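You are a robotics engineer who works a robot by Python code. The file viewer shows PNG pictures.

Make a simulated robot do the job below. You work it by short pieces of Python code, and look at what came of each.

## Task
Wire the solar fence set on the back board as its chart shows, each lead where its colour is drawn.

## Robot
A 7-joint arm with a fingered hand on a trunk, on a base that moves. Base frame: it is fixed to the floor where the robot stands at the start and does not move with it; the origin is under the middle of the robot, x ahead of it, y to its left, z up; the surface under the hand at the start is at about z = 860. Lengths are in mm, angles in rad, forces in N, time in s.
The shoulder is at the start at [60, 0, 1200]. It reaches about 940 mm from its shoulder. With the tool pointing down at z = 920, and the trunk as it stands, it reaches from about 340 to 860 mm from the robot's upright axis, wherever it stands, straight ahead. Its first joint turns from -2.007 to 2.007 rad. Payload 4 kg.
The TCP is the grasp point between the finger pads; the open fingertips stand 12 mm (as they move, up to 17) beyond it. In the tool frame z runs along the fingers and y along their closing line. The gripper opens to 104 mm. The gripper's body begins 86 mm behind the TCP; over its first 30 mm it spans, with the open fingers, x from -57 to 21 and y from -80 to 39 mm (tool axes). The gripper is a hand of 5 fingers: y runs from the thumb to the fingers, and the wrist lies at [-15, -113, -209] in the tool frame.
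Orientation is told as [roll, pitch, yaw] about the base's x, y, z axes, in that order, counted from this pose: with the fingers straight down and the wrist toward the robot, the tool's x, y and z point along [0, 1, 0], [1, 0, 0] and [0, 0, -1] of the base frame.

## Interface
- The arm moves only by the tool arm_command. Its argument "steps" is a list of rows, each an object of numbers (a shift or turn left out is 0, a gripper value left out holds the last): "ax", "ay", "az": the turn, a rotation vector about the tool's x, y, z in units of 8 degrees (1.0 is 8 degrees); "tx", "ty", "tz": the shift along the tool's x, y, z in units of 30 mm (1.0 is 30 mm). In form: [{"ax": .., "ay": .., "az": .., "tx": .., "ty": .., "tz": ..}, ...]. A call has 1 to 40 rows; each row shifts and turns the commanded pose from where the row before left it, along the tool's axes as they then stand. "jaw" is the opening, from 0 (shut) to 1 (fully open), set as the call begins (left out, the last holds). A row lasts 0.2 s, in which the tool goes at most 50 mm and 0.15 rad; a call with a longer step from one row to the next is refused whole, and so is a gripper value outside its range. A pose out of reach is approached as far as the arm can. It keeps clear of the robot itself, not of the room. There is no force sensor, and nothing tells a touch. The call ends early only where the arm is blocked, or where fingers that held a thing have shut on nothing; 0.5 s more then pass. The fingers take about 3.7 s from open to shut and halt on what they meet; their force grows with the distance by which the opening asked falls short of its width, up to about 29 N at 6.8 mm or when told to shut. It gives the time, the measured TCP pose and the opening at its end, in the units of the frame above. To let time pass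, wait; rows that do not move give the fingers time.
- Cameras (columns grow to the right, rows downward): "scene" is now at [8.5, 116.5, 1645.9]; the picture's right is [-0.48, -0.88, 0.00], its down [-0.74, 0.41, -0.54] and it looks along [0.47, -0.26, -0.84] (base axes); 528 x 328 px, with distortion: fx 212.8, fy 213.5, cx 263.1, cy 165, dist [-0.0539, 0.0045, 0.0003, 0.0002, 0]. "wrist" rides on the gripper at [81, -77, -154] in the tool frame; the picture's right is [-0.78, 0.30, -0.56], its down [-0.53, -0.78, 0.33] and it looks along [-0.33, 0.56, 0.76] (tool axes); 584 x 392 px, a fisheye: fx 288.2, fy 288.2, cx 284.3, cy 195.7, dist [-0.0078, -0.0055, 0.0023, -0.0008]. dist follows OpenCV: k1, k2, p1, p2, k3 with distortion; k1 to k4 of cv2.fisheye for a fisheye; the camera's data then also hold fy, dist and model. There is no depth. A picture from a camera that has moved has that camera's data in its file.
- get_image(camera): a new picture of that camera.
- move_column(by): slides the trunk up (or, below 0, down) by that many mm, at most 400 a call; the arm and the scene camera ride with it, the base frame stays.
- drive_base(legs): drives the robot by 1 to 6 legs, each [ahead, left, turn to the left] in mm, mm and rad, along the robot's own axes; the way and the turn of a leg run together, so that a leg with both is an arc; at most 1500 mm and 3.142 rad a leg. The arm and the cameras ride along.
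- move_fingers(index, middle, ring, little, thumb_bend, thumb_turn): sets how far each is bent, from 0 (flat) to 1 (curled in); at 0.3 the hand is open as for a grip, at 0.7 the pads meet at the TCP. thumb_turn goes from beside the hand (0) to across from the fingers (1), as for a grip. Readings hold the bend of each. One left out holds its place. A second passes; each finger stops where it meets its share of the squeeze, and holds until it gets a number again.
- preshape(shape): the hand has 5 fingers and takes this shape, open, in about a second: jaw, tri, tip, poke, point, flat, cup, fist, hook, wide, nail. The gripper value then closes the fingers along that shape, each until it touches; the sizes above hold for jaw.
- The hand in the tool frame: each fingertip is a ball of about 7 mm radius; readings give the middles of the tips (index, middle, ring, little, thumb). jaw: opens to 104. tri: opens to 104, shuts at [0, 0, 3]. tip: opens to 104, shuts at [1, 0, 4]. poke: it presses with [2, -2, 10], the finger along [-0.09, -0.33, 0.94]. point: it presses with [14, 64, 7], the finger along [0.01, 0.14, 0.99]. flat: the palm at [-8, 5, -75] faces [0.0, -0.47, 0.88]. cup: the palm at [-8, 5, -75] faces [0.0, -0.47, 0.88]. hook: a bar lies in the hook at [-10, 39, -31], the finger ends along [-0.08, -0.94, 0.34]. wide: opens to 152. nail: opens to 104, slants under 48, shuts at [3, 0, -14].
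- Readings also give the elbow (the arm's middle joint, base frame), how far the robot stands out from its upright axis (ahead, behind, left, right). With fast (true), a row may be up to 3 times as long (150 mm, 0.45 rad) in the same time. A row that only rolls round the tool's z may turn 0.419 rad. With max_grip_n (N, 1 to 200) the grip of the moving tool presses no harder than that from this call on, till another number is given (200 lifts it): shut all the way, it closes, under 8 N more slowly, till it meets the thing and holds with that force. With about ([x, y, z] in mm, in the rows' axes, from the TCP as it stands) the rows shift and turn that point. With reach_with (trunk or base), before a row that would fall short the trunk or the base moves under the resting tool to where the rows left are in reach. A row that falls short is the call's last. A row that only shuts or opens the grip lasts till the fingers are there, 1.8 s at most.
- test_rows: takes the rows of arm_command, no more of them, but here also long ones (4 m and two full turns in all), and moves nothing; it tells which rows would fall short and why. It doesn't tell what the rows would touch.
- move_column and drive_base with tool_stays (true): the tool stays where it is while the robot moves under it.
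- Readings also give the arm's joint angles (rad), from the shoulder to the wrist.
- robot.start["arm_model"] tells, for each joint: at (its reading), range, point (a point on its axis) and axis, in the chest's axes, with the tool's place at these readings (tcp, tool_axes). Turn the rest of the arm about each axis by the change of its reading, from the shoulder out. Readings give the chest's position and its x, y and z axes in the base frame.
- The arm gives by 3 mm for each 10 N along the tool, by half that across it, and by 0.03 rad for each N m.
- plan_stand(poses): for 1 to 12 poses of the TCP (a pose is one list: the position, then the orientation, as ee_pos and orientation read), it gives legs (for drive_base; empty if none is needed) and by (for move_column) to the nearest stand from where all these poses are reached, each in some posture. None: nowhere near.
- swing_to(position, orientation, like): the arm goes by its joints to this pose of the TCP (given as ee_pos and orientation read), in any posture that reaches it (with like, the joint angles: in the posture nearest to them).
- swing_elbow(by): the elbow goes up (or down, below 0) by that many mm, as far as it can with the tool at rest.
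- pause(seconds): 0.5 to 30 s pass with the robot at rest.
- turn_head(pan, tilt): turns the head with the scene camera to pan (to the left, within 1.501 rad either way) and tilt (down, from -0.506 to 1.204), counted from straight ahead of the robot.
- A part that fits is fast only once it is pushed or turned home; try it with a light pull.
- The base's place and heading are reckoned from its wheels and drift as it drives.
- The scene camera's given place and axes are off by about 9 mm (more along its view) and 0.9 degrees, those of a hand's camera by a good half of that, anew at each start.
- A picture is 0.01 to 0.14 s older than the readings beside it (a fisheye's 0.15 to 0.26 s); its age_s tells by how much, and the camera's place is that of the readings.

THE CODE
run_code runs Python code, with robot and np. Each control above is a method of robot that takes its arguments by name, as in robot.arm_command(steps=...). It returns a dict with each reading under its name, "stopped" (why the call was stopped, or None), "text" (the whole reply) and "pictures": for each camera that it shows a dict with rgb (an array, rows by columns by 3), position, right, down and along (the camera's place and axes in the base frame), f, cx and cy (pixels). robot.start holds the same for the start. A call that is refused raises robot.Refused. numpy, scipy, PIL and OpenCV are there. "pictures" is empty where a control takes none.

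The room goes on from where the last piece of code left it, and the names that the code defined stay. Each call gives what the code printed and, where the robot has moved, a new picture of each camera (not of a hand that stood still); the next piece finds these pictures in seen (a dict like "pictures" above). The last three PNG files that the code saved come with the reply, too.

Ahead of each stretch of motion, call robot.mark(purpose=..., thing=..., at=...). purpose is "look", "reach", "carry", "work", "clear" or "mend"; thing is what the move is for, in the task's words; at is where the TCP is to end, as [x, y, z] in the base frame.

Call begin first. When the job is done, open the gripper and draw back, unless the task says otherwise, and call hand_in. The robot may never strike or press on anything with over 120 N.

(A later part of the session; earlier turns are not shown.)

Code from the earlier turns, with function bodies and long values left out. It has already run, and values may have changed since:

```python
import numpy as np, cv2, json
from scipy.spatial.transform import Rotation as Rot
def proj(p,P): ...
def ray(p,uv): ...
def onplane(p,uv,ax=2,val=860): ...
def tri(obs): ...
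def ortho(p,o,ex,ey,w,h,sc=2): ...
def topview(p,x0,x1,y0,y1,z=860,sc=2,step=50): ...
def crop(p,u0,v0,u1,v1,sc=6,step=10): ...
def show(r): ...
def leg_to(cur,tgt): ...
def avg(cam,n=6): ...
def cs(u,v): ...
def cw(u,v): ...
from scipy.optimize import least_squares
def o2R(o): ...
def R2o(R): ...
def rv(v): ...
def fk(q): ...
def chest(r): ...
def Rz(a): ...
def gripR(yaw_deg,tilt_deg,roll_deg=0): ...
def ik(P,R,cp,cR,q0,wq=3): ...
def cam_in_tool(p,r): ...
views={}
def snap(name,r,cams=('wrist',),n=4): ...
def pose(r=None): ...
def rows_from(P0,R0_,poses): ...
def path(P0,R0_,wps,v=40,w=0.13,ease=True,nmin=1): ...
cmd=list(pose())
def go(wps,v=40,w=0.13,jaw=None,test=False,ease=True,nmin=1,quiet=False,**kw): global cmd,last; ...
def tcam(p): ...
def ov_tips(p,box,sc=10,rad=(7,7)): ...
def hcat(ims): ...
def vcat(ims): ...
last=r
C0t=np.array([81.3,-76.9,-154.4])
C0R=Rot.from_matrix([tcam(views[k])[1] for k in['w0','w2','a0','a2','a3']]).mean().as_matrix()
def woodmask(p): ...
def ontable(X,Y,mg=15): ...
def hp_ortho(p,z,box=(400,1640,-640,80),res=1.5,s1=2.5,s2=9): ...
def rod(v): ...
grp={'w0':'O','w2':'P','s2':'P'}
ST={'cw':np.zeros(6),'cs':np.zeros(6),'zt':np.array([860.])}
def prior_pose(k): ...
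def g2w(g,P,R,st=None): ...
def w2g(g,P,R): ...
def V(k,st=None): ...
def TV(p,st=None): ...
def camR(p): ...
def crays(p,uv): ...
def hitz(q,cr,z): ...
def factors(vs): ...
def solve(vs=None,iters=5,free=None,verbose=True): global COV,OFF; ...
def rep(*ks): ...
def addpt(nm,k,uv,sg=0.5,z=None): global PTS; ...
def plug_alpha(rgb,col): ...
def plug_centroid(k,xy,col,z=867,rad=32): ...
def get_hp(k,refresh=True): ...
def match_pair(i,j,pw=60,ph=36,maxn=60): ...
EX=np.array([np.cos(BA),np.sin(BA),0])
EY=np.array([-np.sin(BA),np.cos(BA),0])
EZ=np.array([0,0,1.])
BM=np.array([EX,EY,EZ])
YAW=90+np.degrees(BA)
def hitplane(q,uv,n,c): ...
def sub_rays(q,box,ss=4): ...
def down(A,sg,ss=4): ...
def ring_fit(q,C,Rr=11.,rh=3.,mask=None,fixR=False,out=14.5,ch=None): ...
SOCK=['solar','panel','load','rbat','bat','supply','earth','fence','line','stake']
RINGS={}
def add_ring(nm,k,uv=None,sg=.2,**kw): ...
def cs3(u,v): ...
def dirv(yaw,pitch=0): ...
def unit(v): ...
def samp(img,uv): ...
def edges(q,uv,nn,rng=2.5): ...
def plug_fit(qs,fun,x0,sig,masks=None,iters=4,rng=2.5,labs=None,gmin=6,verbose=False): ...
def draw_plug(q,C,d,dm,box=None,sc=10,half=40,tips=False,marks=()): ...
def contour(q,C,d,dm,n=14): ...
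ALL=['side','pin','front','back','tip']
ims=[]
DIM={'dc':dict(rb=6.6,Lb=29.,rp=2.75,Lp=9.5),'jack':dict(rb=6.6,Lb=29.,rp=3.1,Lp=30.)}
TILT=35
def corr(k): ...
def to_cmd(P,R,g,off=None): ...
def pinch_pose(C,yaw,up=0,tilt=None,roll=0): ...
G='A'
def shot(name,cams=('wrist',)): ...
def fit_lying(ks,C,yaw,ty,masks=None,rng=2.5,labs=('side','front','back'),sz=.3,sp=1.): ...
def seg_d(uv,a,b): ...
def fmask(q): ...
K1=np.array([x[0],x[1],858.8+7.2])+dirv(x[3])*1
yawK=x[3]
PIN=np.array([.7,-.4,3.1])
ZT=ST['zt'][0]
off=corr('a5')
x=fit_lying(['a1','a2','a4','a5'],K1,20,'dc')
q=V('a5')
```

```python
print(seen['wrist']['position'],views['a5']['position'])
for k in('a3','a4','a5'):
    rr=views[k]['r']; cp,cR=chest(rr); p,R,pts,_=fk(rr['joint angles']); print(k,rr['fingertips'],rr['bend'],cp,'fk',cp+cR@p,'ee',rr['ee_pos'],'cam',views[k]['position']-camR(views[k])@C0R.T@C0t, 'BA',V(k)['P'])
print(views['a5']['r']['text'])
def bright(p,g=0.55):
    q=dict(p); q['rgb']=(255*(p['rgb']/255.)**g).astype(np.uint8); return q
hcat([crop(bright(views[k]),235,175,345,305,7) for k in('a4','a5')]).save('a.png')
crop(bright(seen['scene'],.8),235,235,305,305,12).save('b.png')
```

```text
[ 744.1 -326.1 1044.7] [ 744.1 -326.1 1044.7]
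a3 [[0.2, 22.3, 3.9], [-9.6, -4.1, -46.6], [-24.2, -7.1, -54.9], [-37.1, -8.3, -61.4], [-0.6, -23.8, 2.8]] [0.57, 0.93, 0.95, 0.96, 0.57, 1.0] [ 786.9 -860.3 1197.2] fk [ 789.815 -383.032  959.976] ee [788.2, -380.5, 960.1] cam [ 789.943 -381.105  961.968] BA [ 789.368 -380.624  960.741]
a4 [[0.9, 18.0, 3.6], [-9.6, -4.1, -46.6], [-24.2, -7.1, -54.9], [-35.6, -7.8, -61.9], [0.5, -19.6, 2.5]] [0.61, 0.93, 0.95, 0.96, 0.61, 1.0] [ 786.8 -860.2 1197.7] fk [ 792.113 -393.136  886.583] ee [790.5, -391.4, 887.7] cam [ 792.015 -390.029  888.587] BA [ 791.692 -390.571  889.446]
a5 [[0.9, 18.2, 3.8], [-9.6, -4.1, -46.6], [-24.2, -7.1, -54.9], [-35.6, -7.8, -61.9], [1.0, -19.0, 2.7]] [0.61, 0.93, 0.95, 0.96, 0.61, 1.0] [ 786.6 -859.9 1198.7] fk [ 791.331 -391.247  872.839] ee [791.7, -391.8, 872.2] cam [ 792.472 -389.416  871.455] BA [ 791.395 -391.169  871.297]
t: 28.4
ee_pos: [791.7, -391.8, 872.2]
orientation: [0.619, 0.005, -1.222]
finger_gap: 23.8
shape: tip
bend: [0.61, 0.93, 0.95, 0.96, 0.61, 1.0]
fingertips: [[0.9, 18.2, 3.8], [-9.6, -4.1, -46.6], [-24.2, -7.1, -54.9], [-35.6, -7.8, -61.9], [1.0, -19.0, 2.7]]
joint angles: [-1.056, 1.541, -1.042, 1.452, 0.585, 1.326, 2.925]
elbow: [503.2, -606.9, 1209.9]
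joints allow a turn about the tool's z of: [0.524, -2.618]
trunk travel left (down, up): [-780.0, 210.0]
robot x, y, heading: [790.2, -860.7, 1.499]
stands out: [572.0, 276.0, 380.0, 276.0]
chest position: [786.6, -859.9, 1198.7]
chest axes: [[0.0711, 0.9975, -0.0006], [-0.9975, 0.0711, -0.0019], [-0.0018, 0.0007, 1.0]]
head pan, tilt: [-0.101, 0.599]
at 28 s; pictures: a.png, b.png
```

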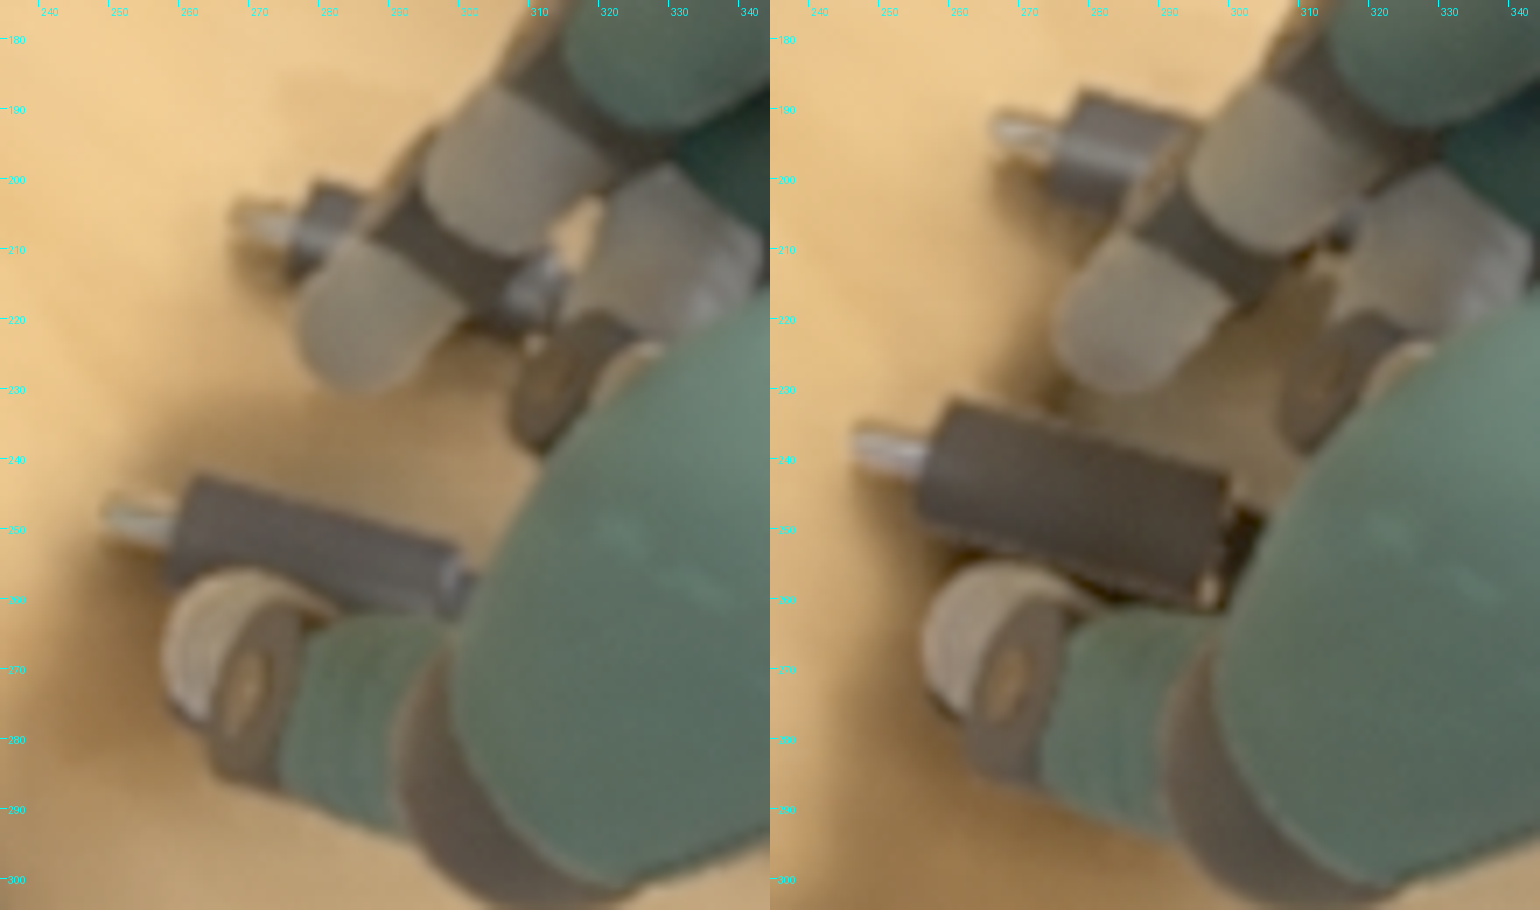

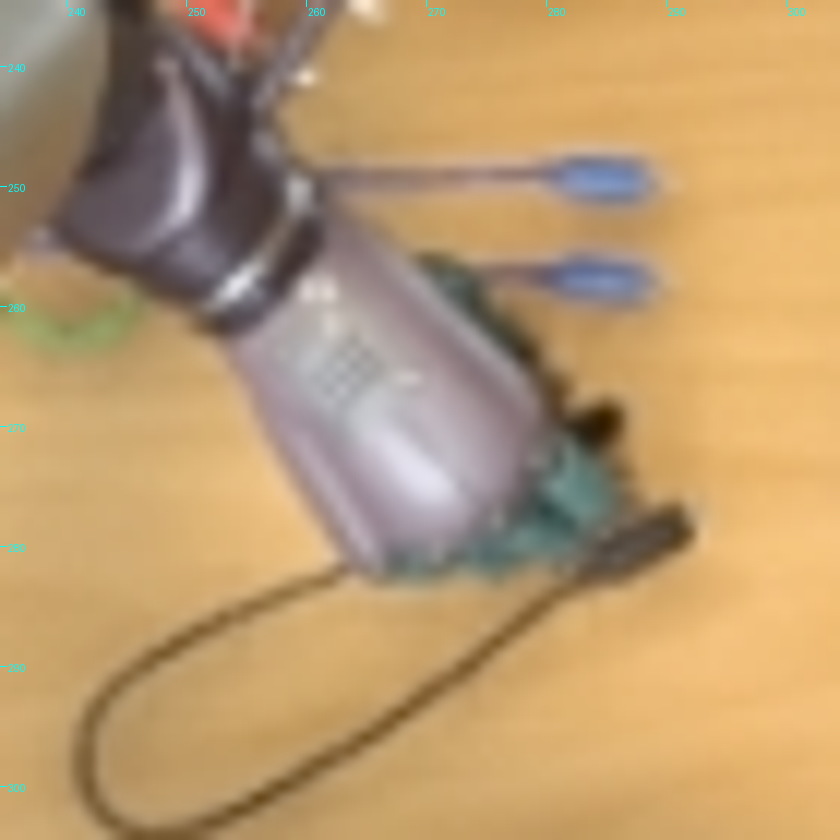

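```python
def rel(d,**kw): return go([(cmd[0]+np.array(d,float),cmd[1])],**kw)
r=rel([0,0,2.8],jaw=0.0,max_grip_n=200,nmin=3); shot('a6'); print(r['text'])
hcat([crop(bright(views[k]),235,175,345,305,7) for k in('a5','a6')]).save('a.png')
```

```text
3 rows; stopped None t 30.7 pos [ 792.3 -392.   871.7] err [-0.5 -2.7  3.6] [ 0.    -0.001 -0.005] gap 2.7 tips [0.7, 12.0, 5.3] [1.1, -9.5, 1.7] q [-1.054, 1.539, -1.042, 1.454, 0.585, 1.33, 2.923] elbow [503.2, -606.9, 1209.9] trunk 210.0
t: 30.7
ee_pos: [792.3, -392.0, 871.7]
orientation: [0.618, 0.002, -1.222]
finger_gap: 2.7
shape: tip
bend: [0.64, 1.0, 1.0, 1.0, 0.68, 1.0]
fingertips: [[0.7, 12.0, 5.3], [-9.4, -3.4, -57.3], [-24.8, -6.1, -64.5], [-36.4, -5.9, -70.6], [1.1, -9.5, 1.7]]
joint angles: [-1.054, 1.539, -1.042, 1.454, 0.585, 1.33, 2.923]
elbow: [503.2, -606.9, 1209.9]
joints allow a turn about the tool's z of: [0.524, -2.618]
trunk travel left (down, up): [-780.0, 210.0]
robot x, y, heading: [790.2, -860.6, 1.499]
stands out: [572.0, 276.0, 380.0, 276.0]
chest position: [786.8, -859.4, 1198.6]
chest axes: [[0.0711, 0.9975, -0.0009], [-0.9975, 0.0711, -0.0018], [-0.0017, 0.0011, 1.0]]
head pan, tilt: [-0.101, 0.599]
at 31 s; pictures: scene, wrist, a.png
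```

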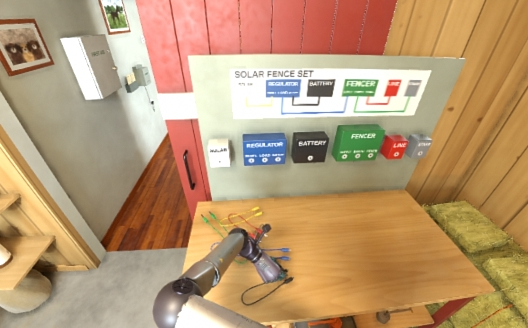

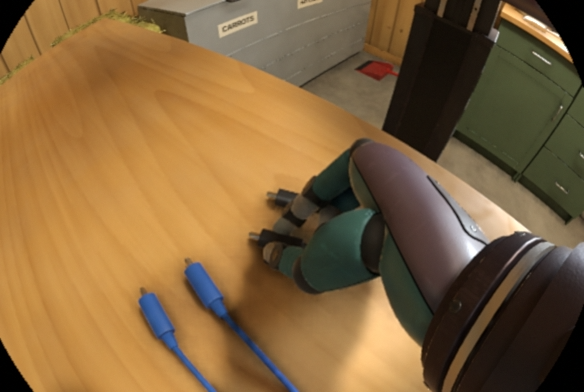

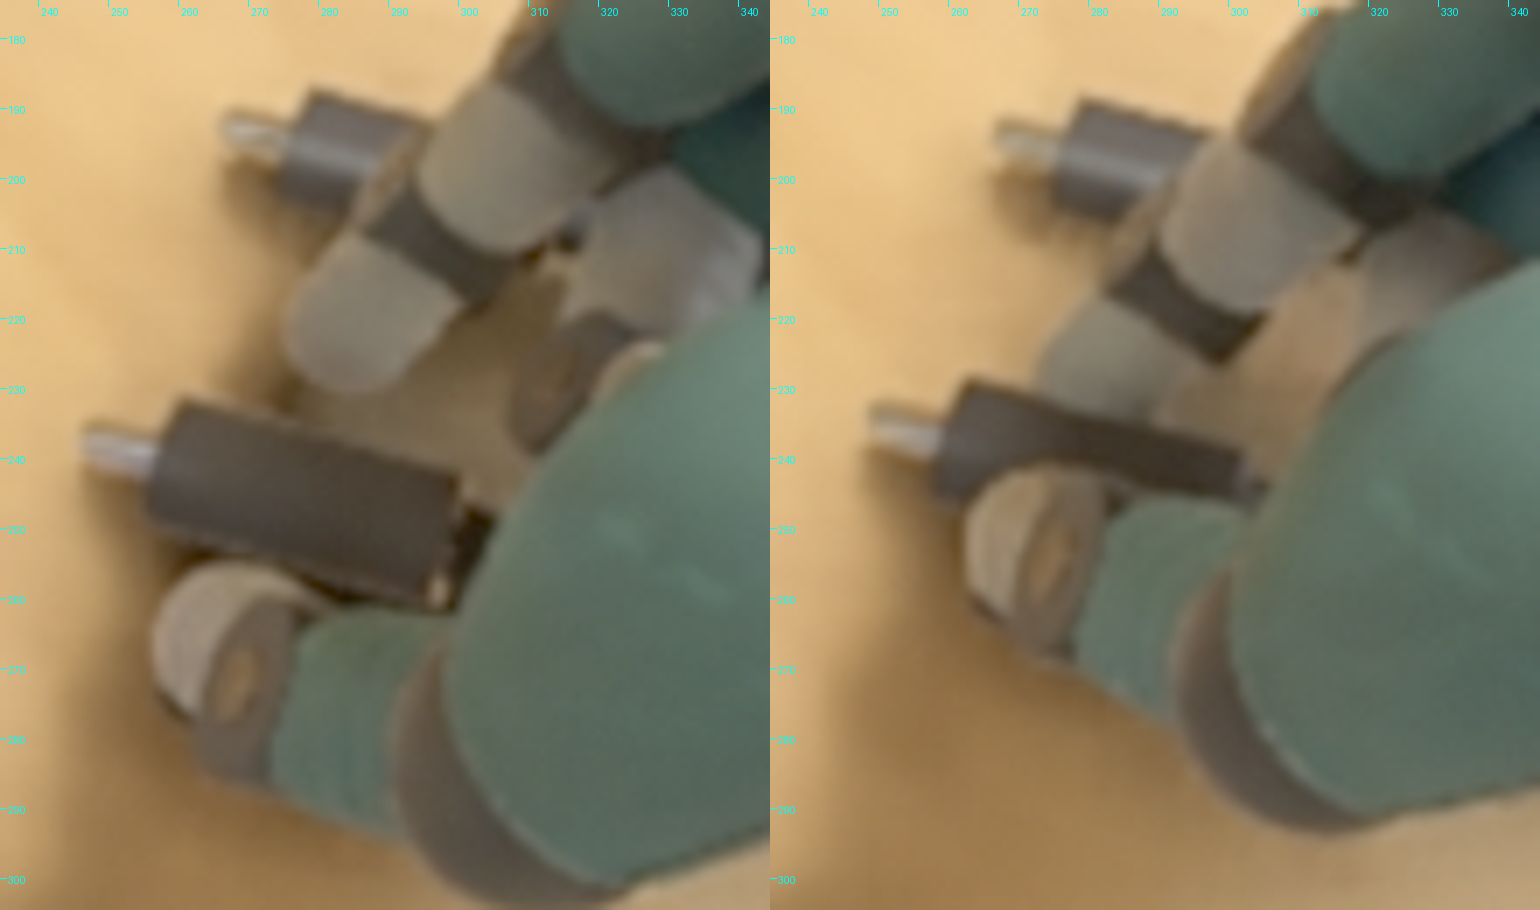

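```python
print(np.abs(seen['wrist']['rgb'][200:290,240:320].astype(float)-views['a6']['rgb'][200:290,240:320]).mean())
w6=seen['wrist']
robot.mark(purpose="carry",thing="black lead's first plug",at=[985,-60,1162])
r=rel([0,0,30],v=12); shot('a7'); print(r['text'])
hcat([crop(bright(p),235,175,345,305,5) for p in(views['a6'],w6,views['a7'])]).save('a.png')
```

```text
2.249861111111111
5 rows; stopped None t 32.2 pos [ 793.  -391.5  899.8] err [ 0.2 -2.2  1.7] [-0.001  0.    -0.006] gap 3.6 tips [3.1, 10.9, 5.2] [0.8, -10.4, 2.9] q [-1.068, 1.485, -1.068, 1.492, 0.557, 1.344, 2.896] elbow [499.9, -608.8, 1228.7] trunk 210.0
t: 32.2
ee_pos: [793.0, -391.5, 899.8]
orientation: [0.616, 0.002, -1.223]
finger_gap: 3.6
shape: tip
bend: [0.65, 1.0, 1.0, 1.0, 0.68, 1.0]
fingertips: [[3.1, 10.9, 5.2], [-7.6, -2.1, -58.6], [-24.5, -3.8, -65.8], [-36.8, -4.4, -70.8], [0.8, -10.4, 2.9]]
joint angles: [-1.068, 1.485, -1.068, 1.492, 0.557, 1.344, 2.896]
elbow: [499.9, -608.8, 1228.7]
joints allow a turn about the tool's z of: [0.524, -2.967]
trunk travel left (down, up): [-780.0, 210.0]
robot x, y, heading: [790.2, -860.7, 1.499]
stands out: [571.0, 276.0, 383.0, 276.0]
chest position: [785.2, -859.7, 1198.4]
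chest axes: [[0.0711, 0.9975, -0.0014], [-0.9975, 0.0711, -0.0019], [-0.0018, 0.0016, 1.0]]
head pan, tilt: [-0.101, 0.599]
at 32 s; pictures: scene, wrist, a.png
```

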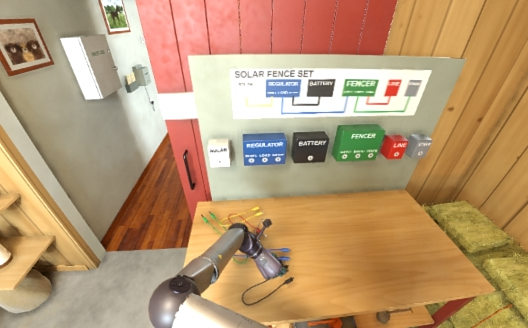

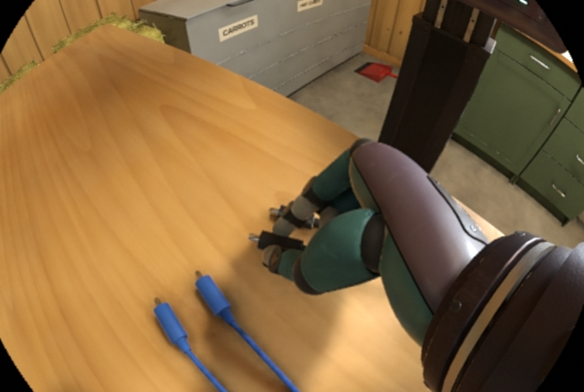

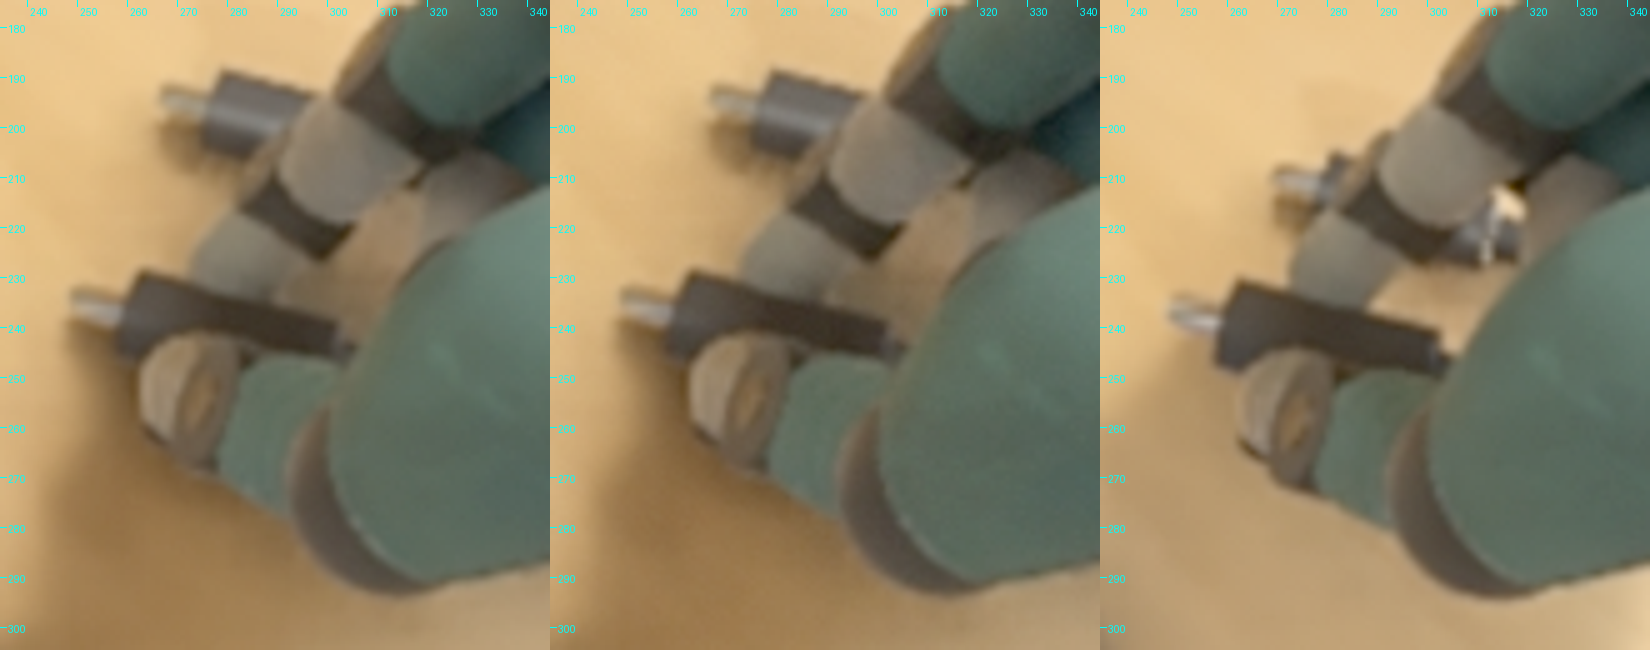

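```python
get_hp('a6'); print([match_pair(i,'a6') for i in('a3','a4','a5')])
solve(iters=3); ZT=ST['zt'][0]; rep('cw','zt')
def GT(tilt=None):
    a=np.radians(TILT if tilt is None else tilt); f=np.array([np.cos(a),0,np.sin(a)]); u=np.array([np.sin(a),0,-np.cos(a)]); return np.array([f,np.cross(u,f),u]).T  # fwd,left,up in tool
def to_hand(q,C,d):
    c=GT().T@q['R'].T@(C-q['P']); dd=GT().T@q['R'].T@d; return np.r_[c,np.degrees(np.arctan2(dd[1],dd[0])),np.degrees(np.arcsin(dd[2]))]
def hand_pose(h): return GT()@h[:3],GT()@dirv(h[3],h[4])
def fit_hand(k,h0,ty,sig=(1.5,1.5,.5,2,3),labs=('side','front','back'),rng=3,mk=None):
    q=TV(views[k]); D=DIM[ty]; m0=fmask(q); m=m0 if mk is None else (lambda uv,lab,sa:m0(uv)&mk(uv,lab,sa))
    x,sd,e=plug_fit([bright(q,.7)],lambda h:hand_pose(h)+(D,),h0,sig,masks=[m],labs=list(labs),rng=rng); print('in hand',k,x.round(2),sd.round(2),round(e,2)); return x
def draw_hand(k,h,ty,box=(225,205,315,275),sc=8,marks=()): return draw_plug(bright(TV(views[k]),.7),*hand_pose(h),DIM[ty],box=box,sc=sc,tips=True,marks=marks)
x=fit_lying(['a6'],[793.5,-391],20,'dc'); H0=to_hand(V('a6'),x[:3],dirv(x[3],x[4])); print(H0)
H=fit_hand('a7',H0,'dc')
def ins_pose(S,h,ty,gap,roll=0,dx=0,dz=0):
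    # tool pose that puts the pin's tip 'gap' before the face at socket S
    c,d=hand_pose(h); D=DIM[ty]; R=gripR(YAW,TILT,roll)
    a=np.cross(R@d,EY); R=rod(unit(a)*np.arcsin(np.linalg.norm(a)))@R if np.linalg.norm(a)>1e-9 else R
    return S-EY*gap+EX*dx+EZ*dz-R@(c+d*(D['Lb']/2+D['Lp'])),R
S=ST['pbat']
P1,R1=ins_pose(S,H,'dc',150); print(P1)
wps=[([830,-345,1030],gripR(45,35)),(P1,R1)]
go(wps+[ins_pose(S,H,'dc',-14)],test=True)
r=go(wps,v=35,w=.12); shot('a8',('wrist','scene'))
H8=fit_hand('a8',H,'dc')
hcat([draw_hand('a7',H,'dc'),draw_hand('a8',H8,'dc')]).save('a.png')
```

```text
[46, 29, 46]
chi2/m 0.24 1451
cw [-0.98 -4.69 -4.97 -7.96 -1.59  0.07] +- [0.51 0.41 0.91 0.8  1.13 1.85]
zt [858.38] +- [1.19]
plug [ 793.69 -389.47  864.98   16.15    0.05] [0.25 0.94 0.3  5.02 1.  ] 0.15
[ 2.203  1.415 -7.038 -3.851 -0.349]
in hand a7 [ 1.07 -0.69 -6.86 -0.92 -3.64] [0.16 0.27 0.51 1.83 3.83] 0.27
[ 973.55  -215.269 1164.633]
16 every row is in reach
fingertips at the last pose, as now bent (base frame): [[996.0, -48.0, 1164.0], [981.0, -96.0, 1207.0], [978.0, -114.0, 1202.0], [976.0, -126.0, 1198.0], [974.0, -50.0, 1164.0]]
13 rows; stopped None t 35.4 pos [ 973.9 -216.  1166.8] err [ 0.4 -0.7  2.2] [-0.002  0.001 -0.002] gap 4.1 tips [1.9, 10.6, 5.1] [2.9, -10.4, 3.5] q [-0.698, 0.754, -1.115, 1.672, 0.127, 0.372, 1.658] elbow [652.4, -606.1, 1454.1] trunk 210.0
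in hand a8 [ 2.47 -0.53 -6.96 -5.83  0.67] [0.15 0.26 0.49 1.79 3.86] 0.32
at 35 s; pictures: scene, wrist, a.png
```

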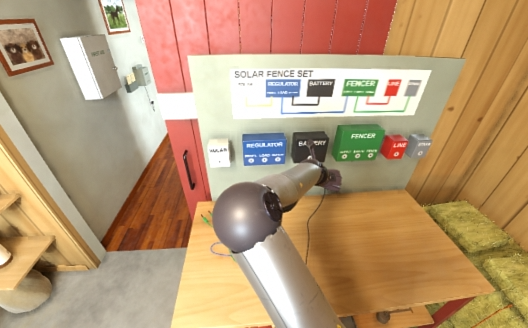

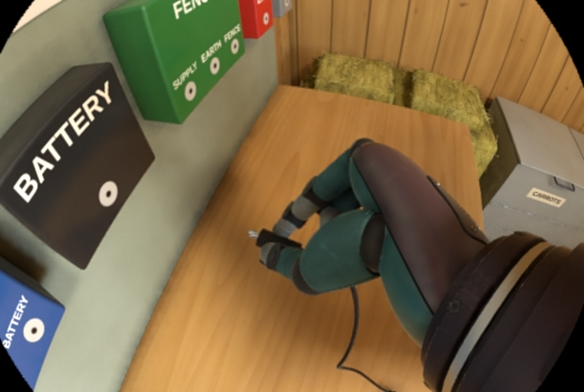

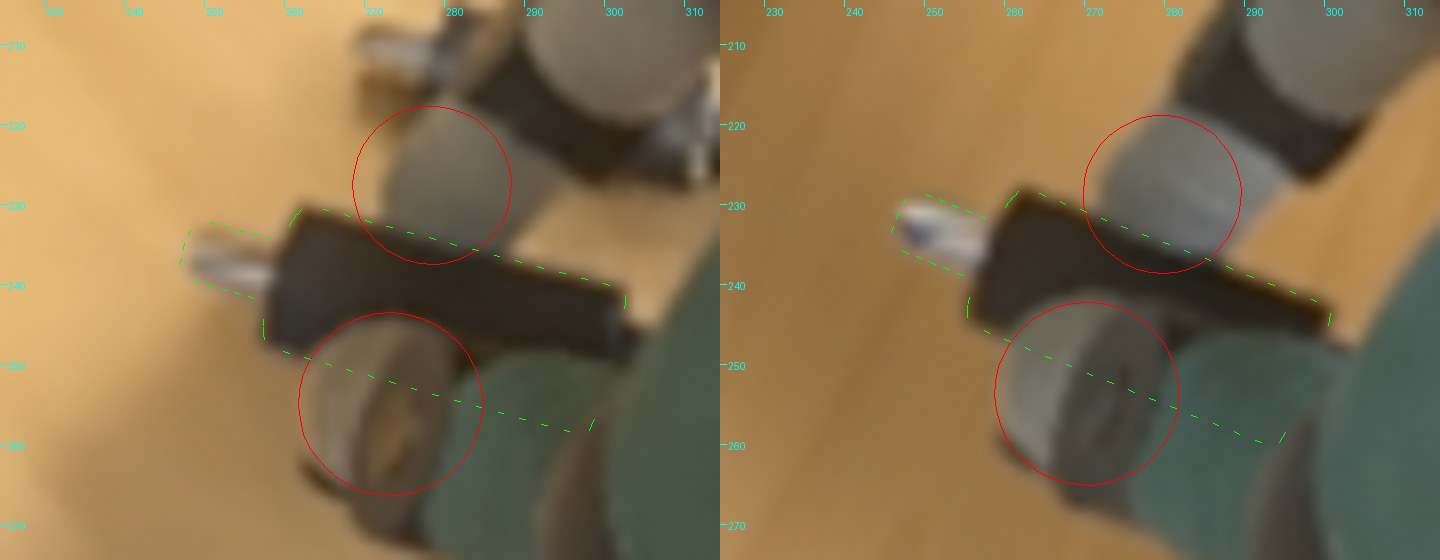

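```python
for nm in('bat','rbat','supply','earth','fence','line'): add_ring(nm,'a8',Rr=12.3,out=15.5)
get_hp('a8'); print([match_pair(i,'a8') for i in('a1','a2','a3','w2')])
solve(iters=3); ZT=ST['zt'][0]; rep('cw','zt','va8')
for nm in SOCK: print(nm,BM@ST['p'+nm],np.sqrt(np.diag(COV))[OFF['p'+nm]:OFF['p'+nm]+3])
print([(nm,k,round(float(a*np.linalg.norm(ST['p'+nm]-V(k)['position'])),2)) for (nm,k),a in RINGS.items() if views[k]['model']=='fisheye'])
print(np.abs(seen['wrist']['rgb'][200:290,240:320].astype(float)-views['a8']['rgb'][200:290,240:320]).mean())
vcat([hcat([crop(bright(views[k],.6),240,220,310,265,11) for k in ks]) for ks in(('a5','a6'),('a7','a8'))]).save('a.png')
crop(views['a8s'],280,140,370,300,7).save('b.png')
```

```text
bat a8 [107.8  193.42] R 12.34 rms 5.4 B [ 986.02    31.266 1158.519]
rbat a8 [ 33.47 330.1 ] R 12.46 rms 7.1 B [ 835.65    30.175 1158.675]
supply a8 [189.86  90.48] R 12.17 rms 4.8 B [1149.385   29.989 1160.446]
earth a8 [214.16  65.16] R 12.26 rms 5.7 B [1213.727   30.151 1160.722]
fence a8 [234.2   45.73] R 12.36 rms 5.5 B [1278.088   30.316 1160.968]
line a8 [265.27  17.98] R 12.21 rms 5.9 B [1412.726   31.164 1160.924]
[17, 29, 22, 22]
chi2/m 0.26 1649
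cw [-0.65 -4.95 -5.55 -8.18 -0.95  1.08] +- [0.49 0.38 0.86 0.7  0.98 1.54]
zt [859.19] +- [1.16]
va8 [ 0.71 -0.39 -0.49 -1.34  1.72 -2.41] +- [0.43 0.45 0.35 0.95 0.92 0.63]
solar [ 576.48    32.772 1157.835] [ 3.3   24.207 14.901]
panel [ 717.38    28.922 1159.939] [0.957 2.896 2.114]
load [ 777.259   28.757 1160.093] [0.743 3.59  2.546]
rbat [ 836.963   29.516 1159.457] [0.623 0.772 1.078]
bat [ 986.688   29.634 1159.506] [0.798 1.187 1.265]
supply [1151.413   29.672 1159.414] [1.099 1.065 1.193]
earth [1216.611   30.025 1159.199] [1.221 1.103 1.188]
fence [1281.464   30.025 1159.236] [1.388 1.183 1.201]
line [1416.063   30.047 1159.322] [1.746 1.367 1.234]
stake [1544.475   29.036 1160.126] [5.326 4.01  2.55 ]
[('panel', 'a1', 12.4), ('load', 'a1', 12.41), ('rbat', 'a1', 12.36), ('bat', 'a1', 12.29), ('rbat', 'a2', 12.44), ('bat', 'w2', 12.31), ('supply', 'w2', 12.04), ('earth', 'w2', 12.25), ('fence', 'w2', 12.27), ('line', 'w2', 12.04), ('stake', 'w2', 12.47), ('bat', 'a8', 12.27), ('rbat', 'a8', 12.42), ('supply', 'a8', 12.21), ('earth', 'a8', 12.33), ('fence', 'a8', 12.44), ('line', 'a8', 12.26)]
4.546666666666667
at 35 s; pictures: a.png, b.png
```

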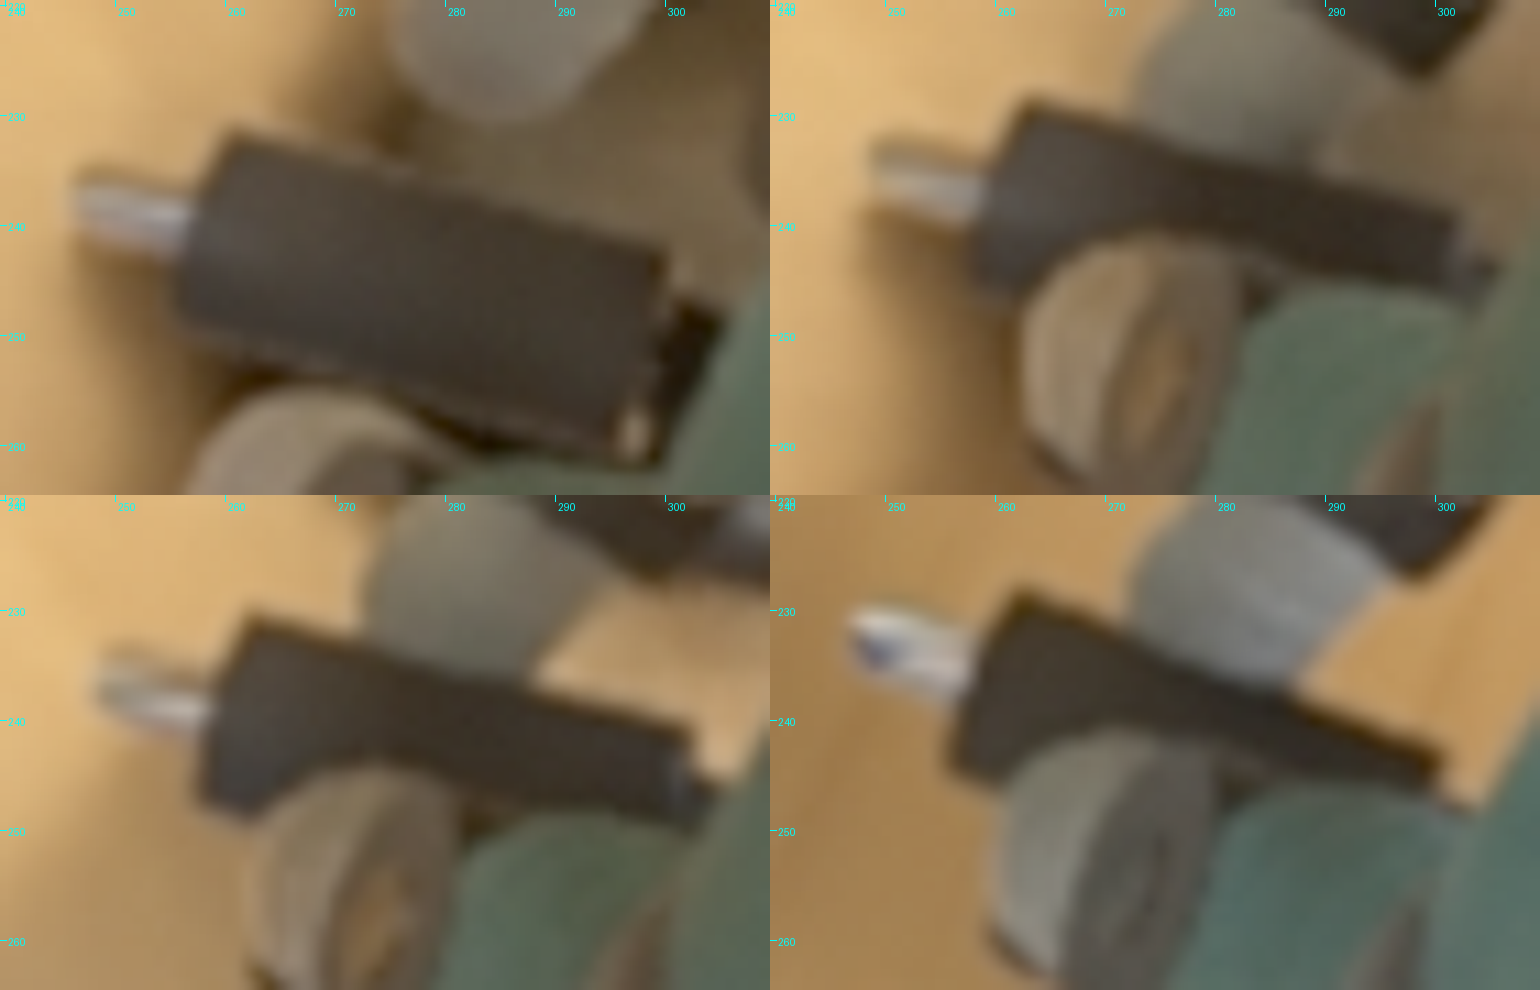

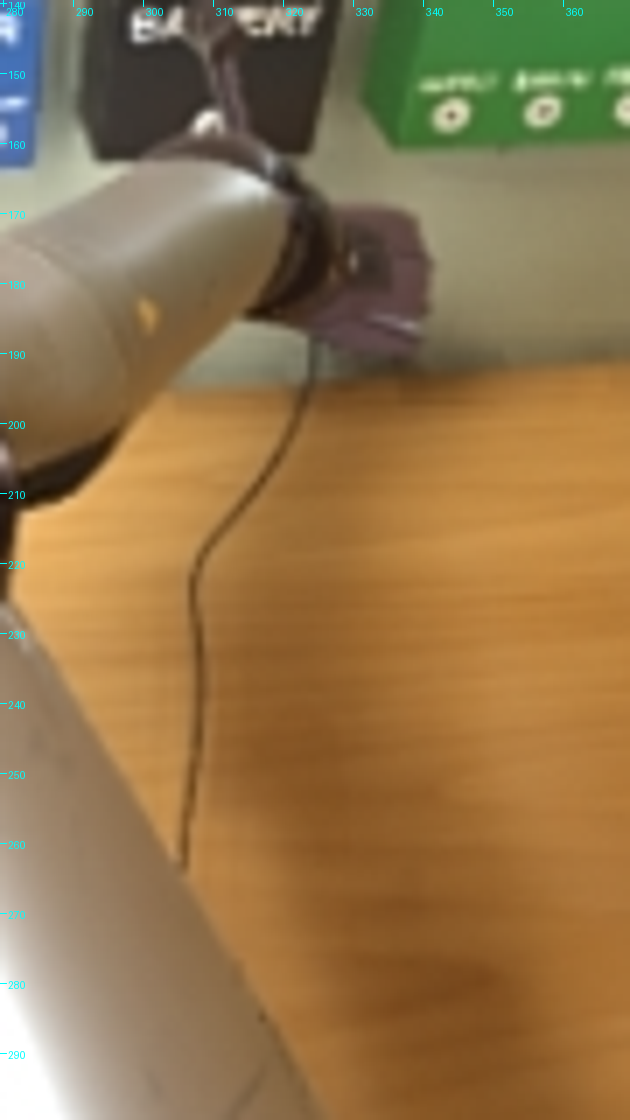

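```python
def fit_lying(ks,C,yaw,ty,rng=2.5,labs=('side','front','back'),sz=.3,sp=1.,g=.6,gmin=5):
    D=DIM[ty]; fun=lambda x:(x[:3],dirv(x[3],x[4]),D)
    x,sd,e=plug_fit([bright(V(k),g) for k in ks],fun,[C[0],C[1],ST['zt'][0]+6.5,yaw,0],[5,5,sz,10,sp],masks=[fmask(V(k)) for k in ks],labs=list(labs),rng=rng,gmin=gmin); print('plug',x.round(2),sd.round(2),round(e,2)); return x
for ty in DIM: DIM[ty].update(rb=6.4,Lb=28.4)
x=fit_lying(['a6'],[793.5,-391.5],20,'dc'); H0=to_hand(V('a6'),x[:3],dirv(x[3],x[4])); print(H0)
SH=(1.5,1.5,.4,8,1.5)
H=fit_hand('a7',H0,'dc',sig=SH); H8=fit_hand('a8',H+[1,0,0,-6,0],'dc',sig=SH)
views['a8b']=dict(seen['wrist'],r=views['a8']['r']); grp['a8b']='A'; H8=fit_hand('a8b',H8,'dc',sig=SH)
im0=hcat([draw_hand('a6',H0,'dc'),draw_hand('a8b',H8,'dc')])
off=corr('a8'); print(off[0])
S=ST['pbat']; H=H8.copy()
r=go([to_cmd(*ins_pose(S,H,'dc',7),G,off)],v=25); shot('a9',('wrist','scene'))
H=fit_hand('a9',H,'dc',sig=SH)
q=V('a9'); St=q['R'].T@(S-q['P'])
vcat([im0,draw_hand('a9',H,'dc',box=(205,195,315,275),sc=10,marks=[St])]).save('a.png')
```

```text
plug [ 794.23 -392.82  865.72   20.06   -0.12] [0.17 0.17 0.3  0.79 0.98] 0.17
[ 1.596 -2.054 -6.38   0.029 -0.538]
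in hand a7 [ 1.22 -0.56 -6.19  0.54 -1.33] [0.18 0.25 0.46 1.12 1.76] 0.4
in hand a8 [ 2.48 -0.31 -6.   -6.71 -1.48] [0.17 0.25 0.45 0.94 1.49] 0.24
in hand a8b [ 2.17  0.15 -5.82 -7.78 -1.58] [0.17 0.24 0.45 0.91 1.48] 0.26
[ 1.48  -0.575  2.409]
8 rows; stopped None t 37.7 pos [ 982.7  -76.1 1163.1] err [-0.1 -1.9  0.2] [ 0.     0.005 -0.005] gap 4.2 tips [1.9, 10.6, 5.1] [1.0, -11.4, 2.7] q [-0.342, 0.967, -0.867, 1.094, 0.202, 0.564, 1.546] elbow [717.6, -522.0, 1397.4] trunk 210.0
in hand a9 [ 1.34  0.26 -5.73 -5.06 -1.71] [0.14 0.22 0.39 0.91 1.47] 0.17
at 38 s; pictures: scene, wrist, a.png
```

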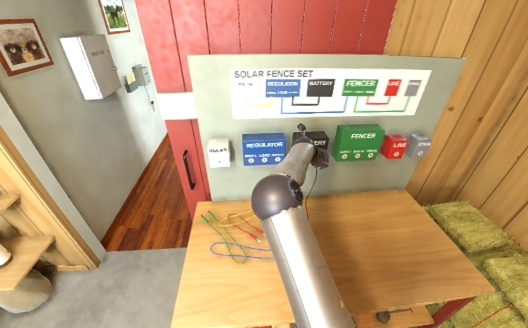

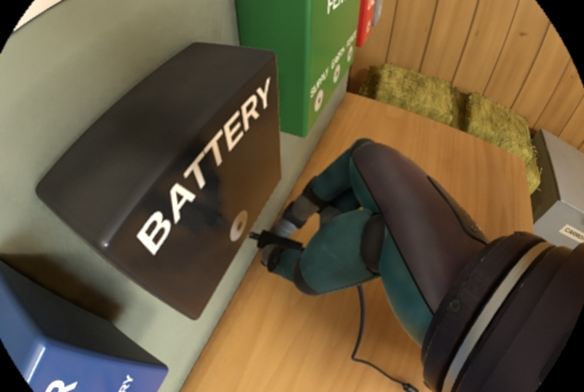

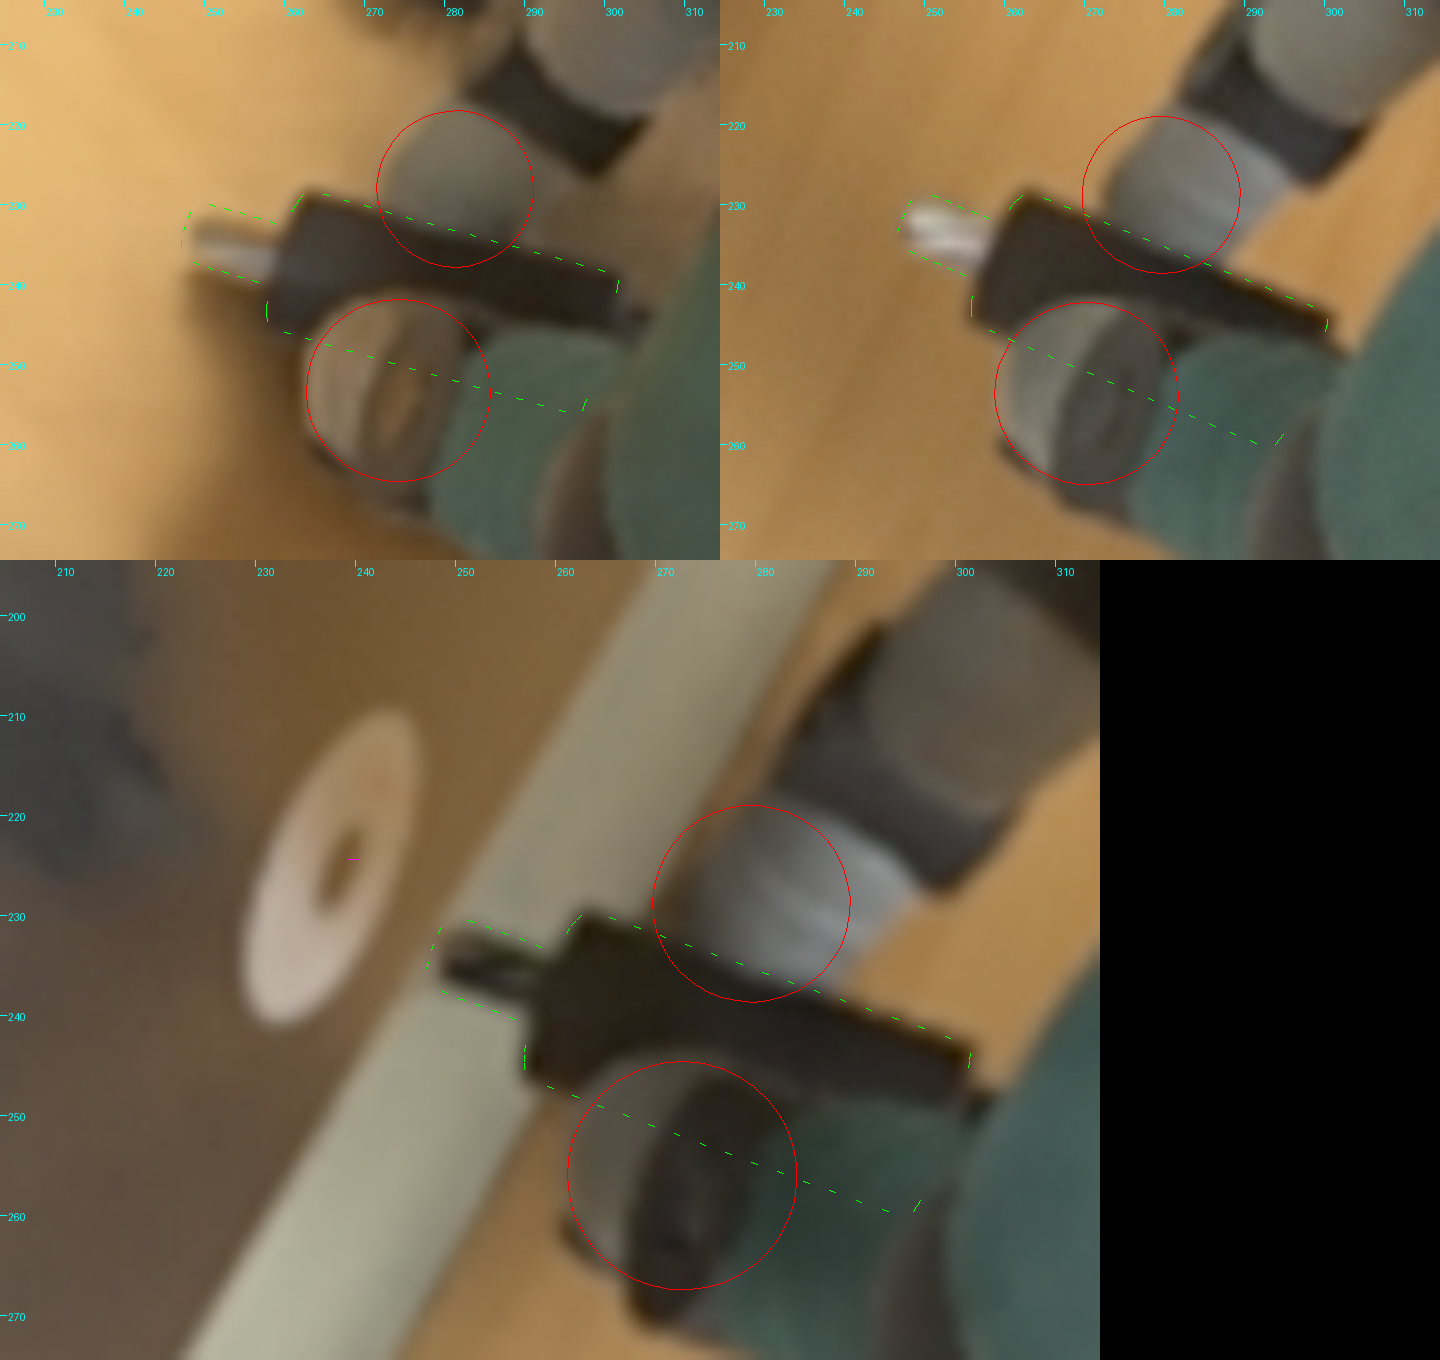

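```python
DIM['dc'].update(rp=2.0,Lp=8.8)
def ring_fit(q,C,Rr=12.3,rh=3.,mask=None,fixR=False,out=15.5,ch=None):
    t=np.linspace(0,2*np.pi,24); uv=proj(q,C+(out+3)*(np.cos(t)[:,None]*EX+np.sin(t)[:,None]*EZ)); h,w=q['rgb'].shape[:2]
    box=(max(0,int(uv[:,0].min()-3)),max(0,int(uv[:,1].min()-3)),min(w,int(uv[:,0].max()+4)),min(h,int(uv[:,1].max()+4)))
    v=sub_rays(q,box); Pp=q['position']+v*(((C-q['position'])@EY)/(v@EY))[...,None]-C; a,b=Pp@EX,Pp@EZ
    I=q['rgb'][box[1]:box[3],box[0]:box[2]].astype(float); I=I.min(2) if ch is None else I[...,ch]
    ga=np.gradient(a);gb=np.gradient(b); rs=lambda A:cv2.resize(A,None,fx=.25,fy=.25,interpolation=cv2.INTER_AREA); al,bl=rs(a)/12,rs(b)/12
    def parts(x):
        rr=np.hypot(a-x[0],b-x[1])+1e-9; g=np.hypot(*[((a-x[0])*ga[i]+(b-x[1])*gb[i])/rr for i in(0,1)])+1e-9
        R_=Rr if fixR else x[2]
        return down(np.clip((R_-rr)/g+.5,0,1),.55),down(np.clip((rh-rr)/g+.5,0,1),.55),rr,(rr-R_)/g/4
    x=np.array([0,0,Rr])
    for it in range(2):
        pp=parts(x); m=(rs(pp[2])<out)|((rs(pp[3])<2)&(rs(pp[2])<out+4))
        if mask is not None:
            U,W_=np.meshgrid(np.arange(box[0],box[2]),np.arange(box[1],box[3])); m&=mask(np.stack([U.ravel(),W_.ravel()],1).astype(float)).reshape(U.shape)
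        big=m.sum()>200
        def f(x):
            A,B,_,_=parts(x); D=[np.ones(m.sum()),A[m],B[m]]
            if big: D+=[al[m],bl[m],(A*al)[m],(A*bl)[m]]
            D=np.stack(D,1); c=np.linalg.lstsq(D,I[m],rcond=None)[0]; return np.r_[D@c-I[m],(x[2]-Rr)*.1]
        so=least_squares(f,x,x_scale=1,loss='soft_l1',f_scale=10,jac=lambda x:np.array([(f(x+e*.02)-f(x-e*.02))/.04 for e in np.eye(3)]).T,max_nfev=25); x=so.x
    Cn=C+x[0]*EX+x[1]*EZ
    return proj(q,Cn),x[2]/np.linalg.norm(Cn-q['position']),Cn,so.fun.std()
def tip_err(k,h,ty,S):
    q=V(k); c,d=hand_pose(h); D=DIM[ty]; T=q['P']+q['R']@(c+d*(D['Lb']/2+D['Lp'])); dd=BM@q['R']@d
    e=BM@(T-S); print(k,'tip-socket (right,in,up)',e.round(2),'axis right/up deg',np.degrees(dd[[0,2]]).round(1)); return e
for nm in('bat','supply','earth'): add_ring(nm,'a9')
get_hp('a9'); print([match_pair(i,'a9') for i in('a1','a2','a8')])
solve(iters=3); ZT=ST['zt'][0]; rep('cw','zt','va8','va9','pbat')
print([(nm,k,round(float(a*np.linalg.norm(ST['p'+nm]-V(k)['position'])),2)) for (nm,k),a in RINGS.items() if k in('a8','a9')])
x=fit_lying(['a6'],[793.5,-391.5],20,'dc'); H0=to_hand(V('a6'),x[:3],dirv(x[3],x[4])); print(H0)
H=fit_hand('a9',[1.3,0,H0[2],-5,H0[4]],'dc',sig=SH)
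views['tmp']=dict(seen['wrist'],r=views['a9']['r']); grp['tmp']='A'; fit_hand('tmp',[1.3,0,H0[2],-5,H0[4]],'dc',sig=SH); print(seen['wrist']['position'],views['a9']['position'])
S=ST['pbat']; tip_err('a9',H,'dc',S); off=corr('a9'); print(off[0])
```

```text
bat a9 [238.33 224.99] R 12.25 rms 7.0 B [ 985.028   29.634 1161.394]
supply a9 [318.04 100.17] R 12.16 rms 5.1 B [1147.011   29.672 1161.632]
earth a9 [335.74  73.19] R 12.02 rms 7.7 B [1211.27    30.025 1161.502]
[14, 19, 23]
chi2/m 0.26 1773
cw [-0.67 -5.   -5.68 -7.91 -1.3   0.3 ] +- [0.47 0.37 0.83 0.64 0.87 1.31]
zt [859.28] +- [1.15]
va8 [ 0.41 -0.15 -0.49 -1.21  1.76 -2.16] +- [0.35 0.38 0.31 0.81 0.81 0.58]
va9 [ 0.6  -0.42 -0.01 -0.67 -0.02 -0.51] +- [0.46 0.45 0.37 0.89 0.83 0.63]
pbat [ 985.97  -41.43 1159.51] +- [0.59 0.57 1.02]
[('bat', 'a8', 12.28), ('rbat', 'a8', 12.41), ('supply', 'a8', 12.23), ('earth', 'a8', 12.35), ('fence', 'a8', 12.44), ('line', 'a8', 12.27), ('bat', 'a9', 12.39), ('supply', 'a9', 12.34), ('earth', 'a9', 12.2)]
plug [ 794.19 -392.81  865.81   20.1    -0.12] [0.17 0.17 0.3  0.79 0.98] 0.17
[ 1.56  -2.046 -6.273  0.064 -0.544]
in hand a9 [ 1.39  0.04 -6.12 -4.61 -0.83] [0.15 0.23 0.42 0.93 1.49] 0.19
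in hand tmp [ 1.33  0.04 -6.14 -4.41 -0.82] [0.15 0.23 0.42 0.92 1.48] 0.17
[ 907.5 -107.3 1334.5] [ 907.5 -107.3 1334.5]
a9 tip-socket (right,in,up) [ -1.79 -10.08  -2.56] axis right/up deg [-3.1  1. ]
[ 0.343 -1.717 -0.227]
at 38 s; pictures: none, as the robot has not moved
```

```python
def vdeps(k): return ['v'+k]
def look(k,h,ty,sock,rings,refs,hup,sig=None,full=False,draw=True,**kw):
    # picture -> refined hand pose, plug pose and tip error
    get_hp(k); n=[match_pair(i,k) for i in refs]
    fr=['v'+k]; solve(iters=2,free=fr,verbose=False)
    h=fit_hand(k,[h[0],h[1],hup[0],h[3],hup[1]],ty,sig=sig or SH,**kw)
    t=TV(views[k]); c,d=hand_pose(h); D=DIM[ty]; a=proj(t,c-d*10); b=proj(t,c+d*(D['Lb']/2)); e=proj(t,c+d*(D['Lb']/2+D['Lp'])); fm=fmask(t); ax=unit(b-a)
    mk=lambda uv:fm(uv)&(seg_d(uv,b,e-ax*2)>D['rp']*1.55+1.8)&~((seg_d(uv,a,b+ax*3)>11.5)&((uv-b)@ax<3.2))
    for nm in rings:
        try: add_ring(nm,k,mask=mk,fixR=(nm==sock),sg=.25)
        except Exception as ex: print('ring',nm,'failed',ex)
    solve(iters=3,free=None if full else fr,verbose=False); print(n,'dv',ST['v'+k].round(2))
    err=tip_err(k,h,ty,ST['p'+sock]); q=V(k)
    if draw: draw_hand(k,h,ty,box=(215,200,315,275) if ty=='dc' else (180,190,315,275),sc=11,marks=[q['R'].T@(ST['p'+sock]-q['P'])]).save('a.png')
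    return h,err
r=go([to_cmd(*ins_pose(S,H,'dc',2.5),G,off)],v=6); shot('a10')
H,e=look('a10',H,'dc','bat',['bat','supply','earth'],['a2','a8','a9'],(H0[2],H0[4])); off=corr('a10'); print(off[0])
```

```text
3 rows; stopped None t 39.2 pos [ 982.   -68.1 1166. ] err [-1.8 -1.5  0.2] [-0.     0.003  0.003] gap 4.1 tips [1.9, 10.6, 5.1] [0.2, -10.6, 3.2] q [-0.333, 1.011, -0.899, 1.002, 0.195, 0.665, 1.602] elbow [715.8, -515.5, 1387.9] trunk 210.0
in hand a10 [ 0.46  0.07 -6.12  1.28 -1.42] [0.16 0.23 0.43 1.02 1.77] 0.24
bat a10 [248.22 232.38] R 12.3 rms 8.5 B [ 986.096   30.032 1159.887]
supply a10 [318.66 103.97] R 12.3 rms 0.0 B [1151.211   30.412 1159.231]
earth a10 [333.98  76.32] R 12.3 rms 0.0 B [1216.461   30.796 1159.082]
[21, 20, 25] dv [ 0.89  0.13 -0.32  0.54 -2.83  3.79]
a10 tip-socket (right,in,up) [-3.39 -2.72  0.38] axis right/up deg [-6.5 -0.6]
[-0.43  -0.789  0.406]
at 39 s; pictures: scene, wrist, a.png
```

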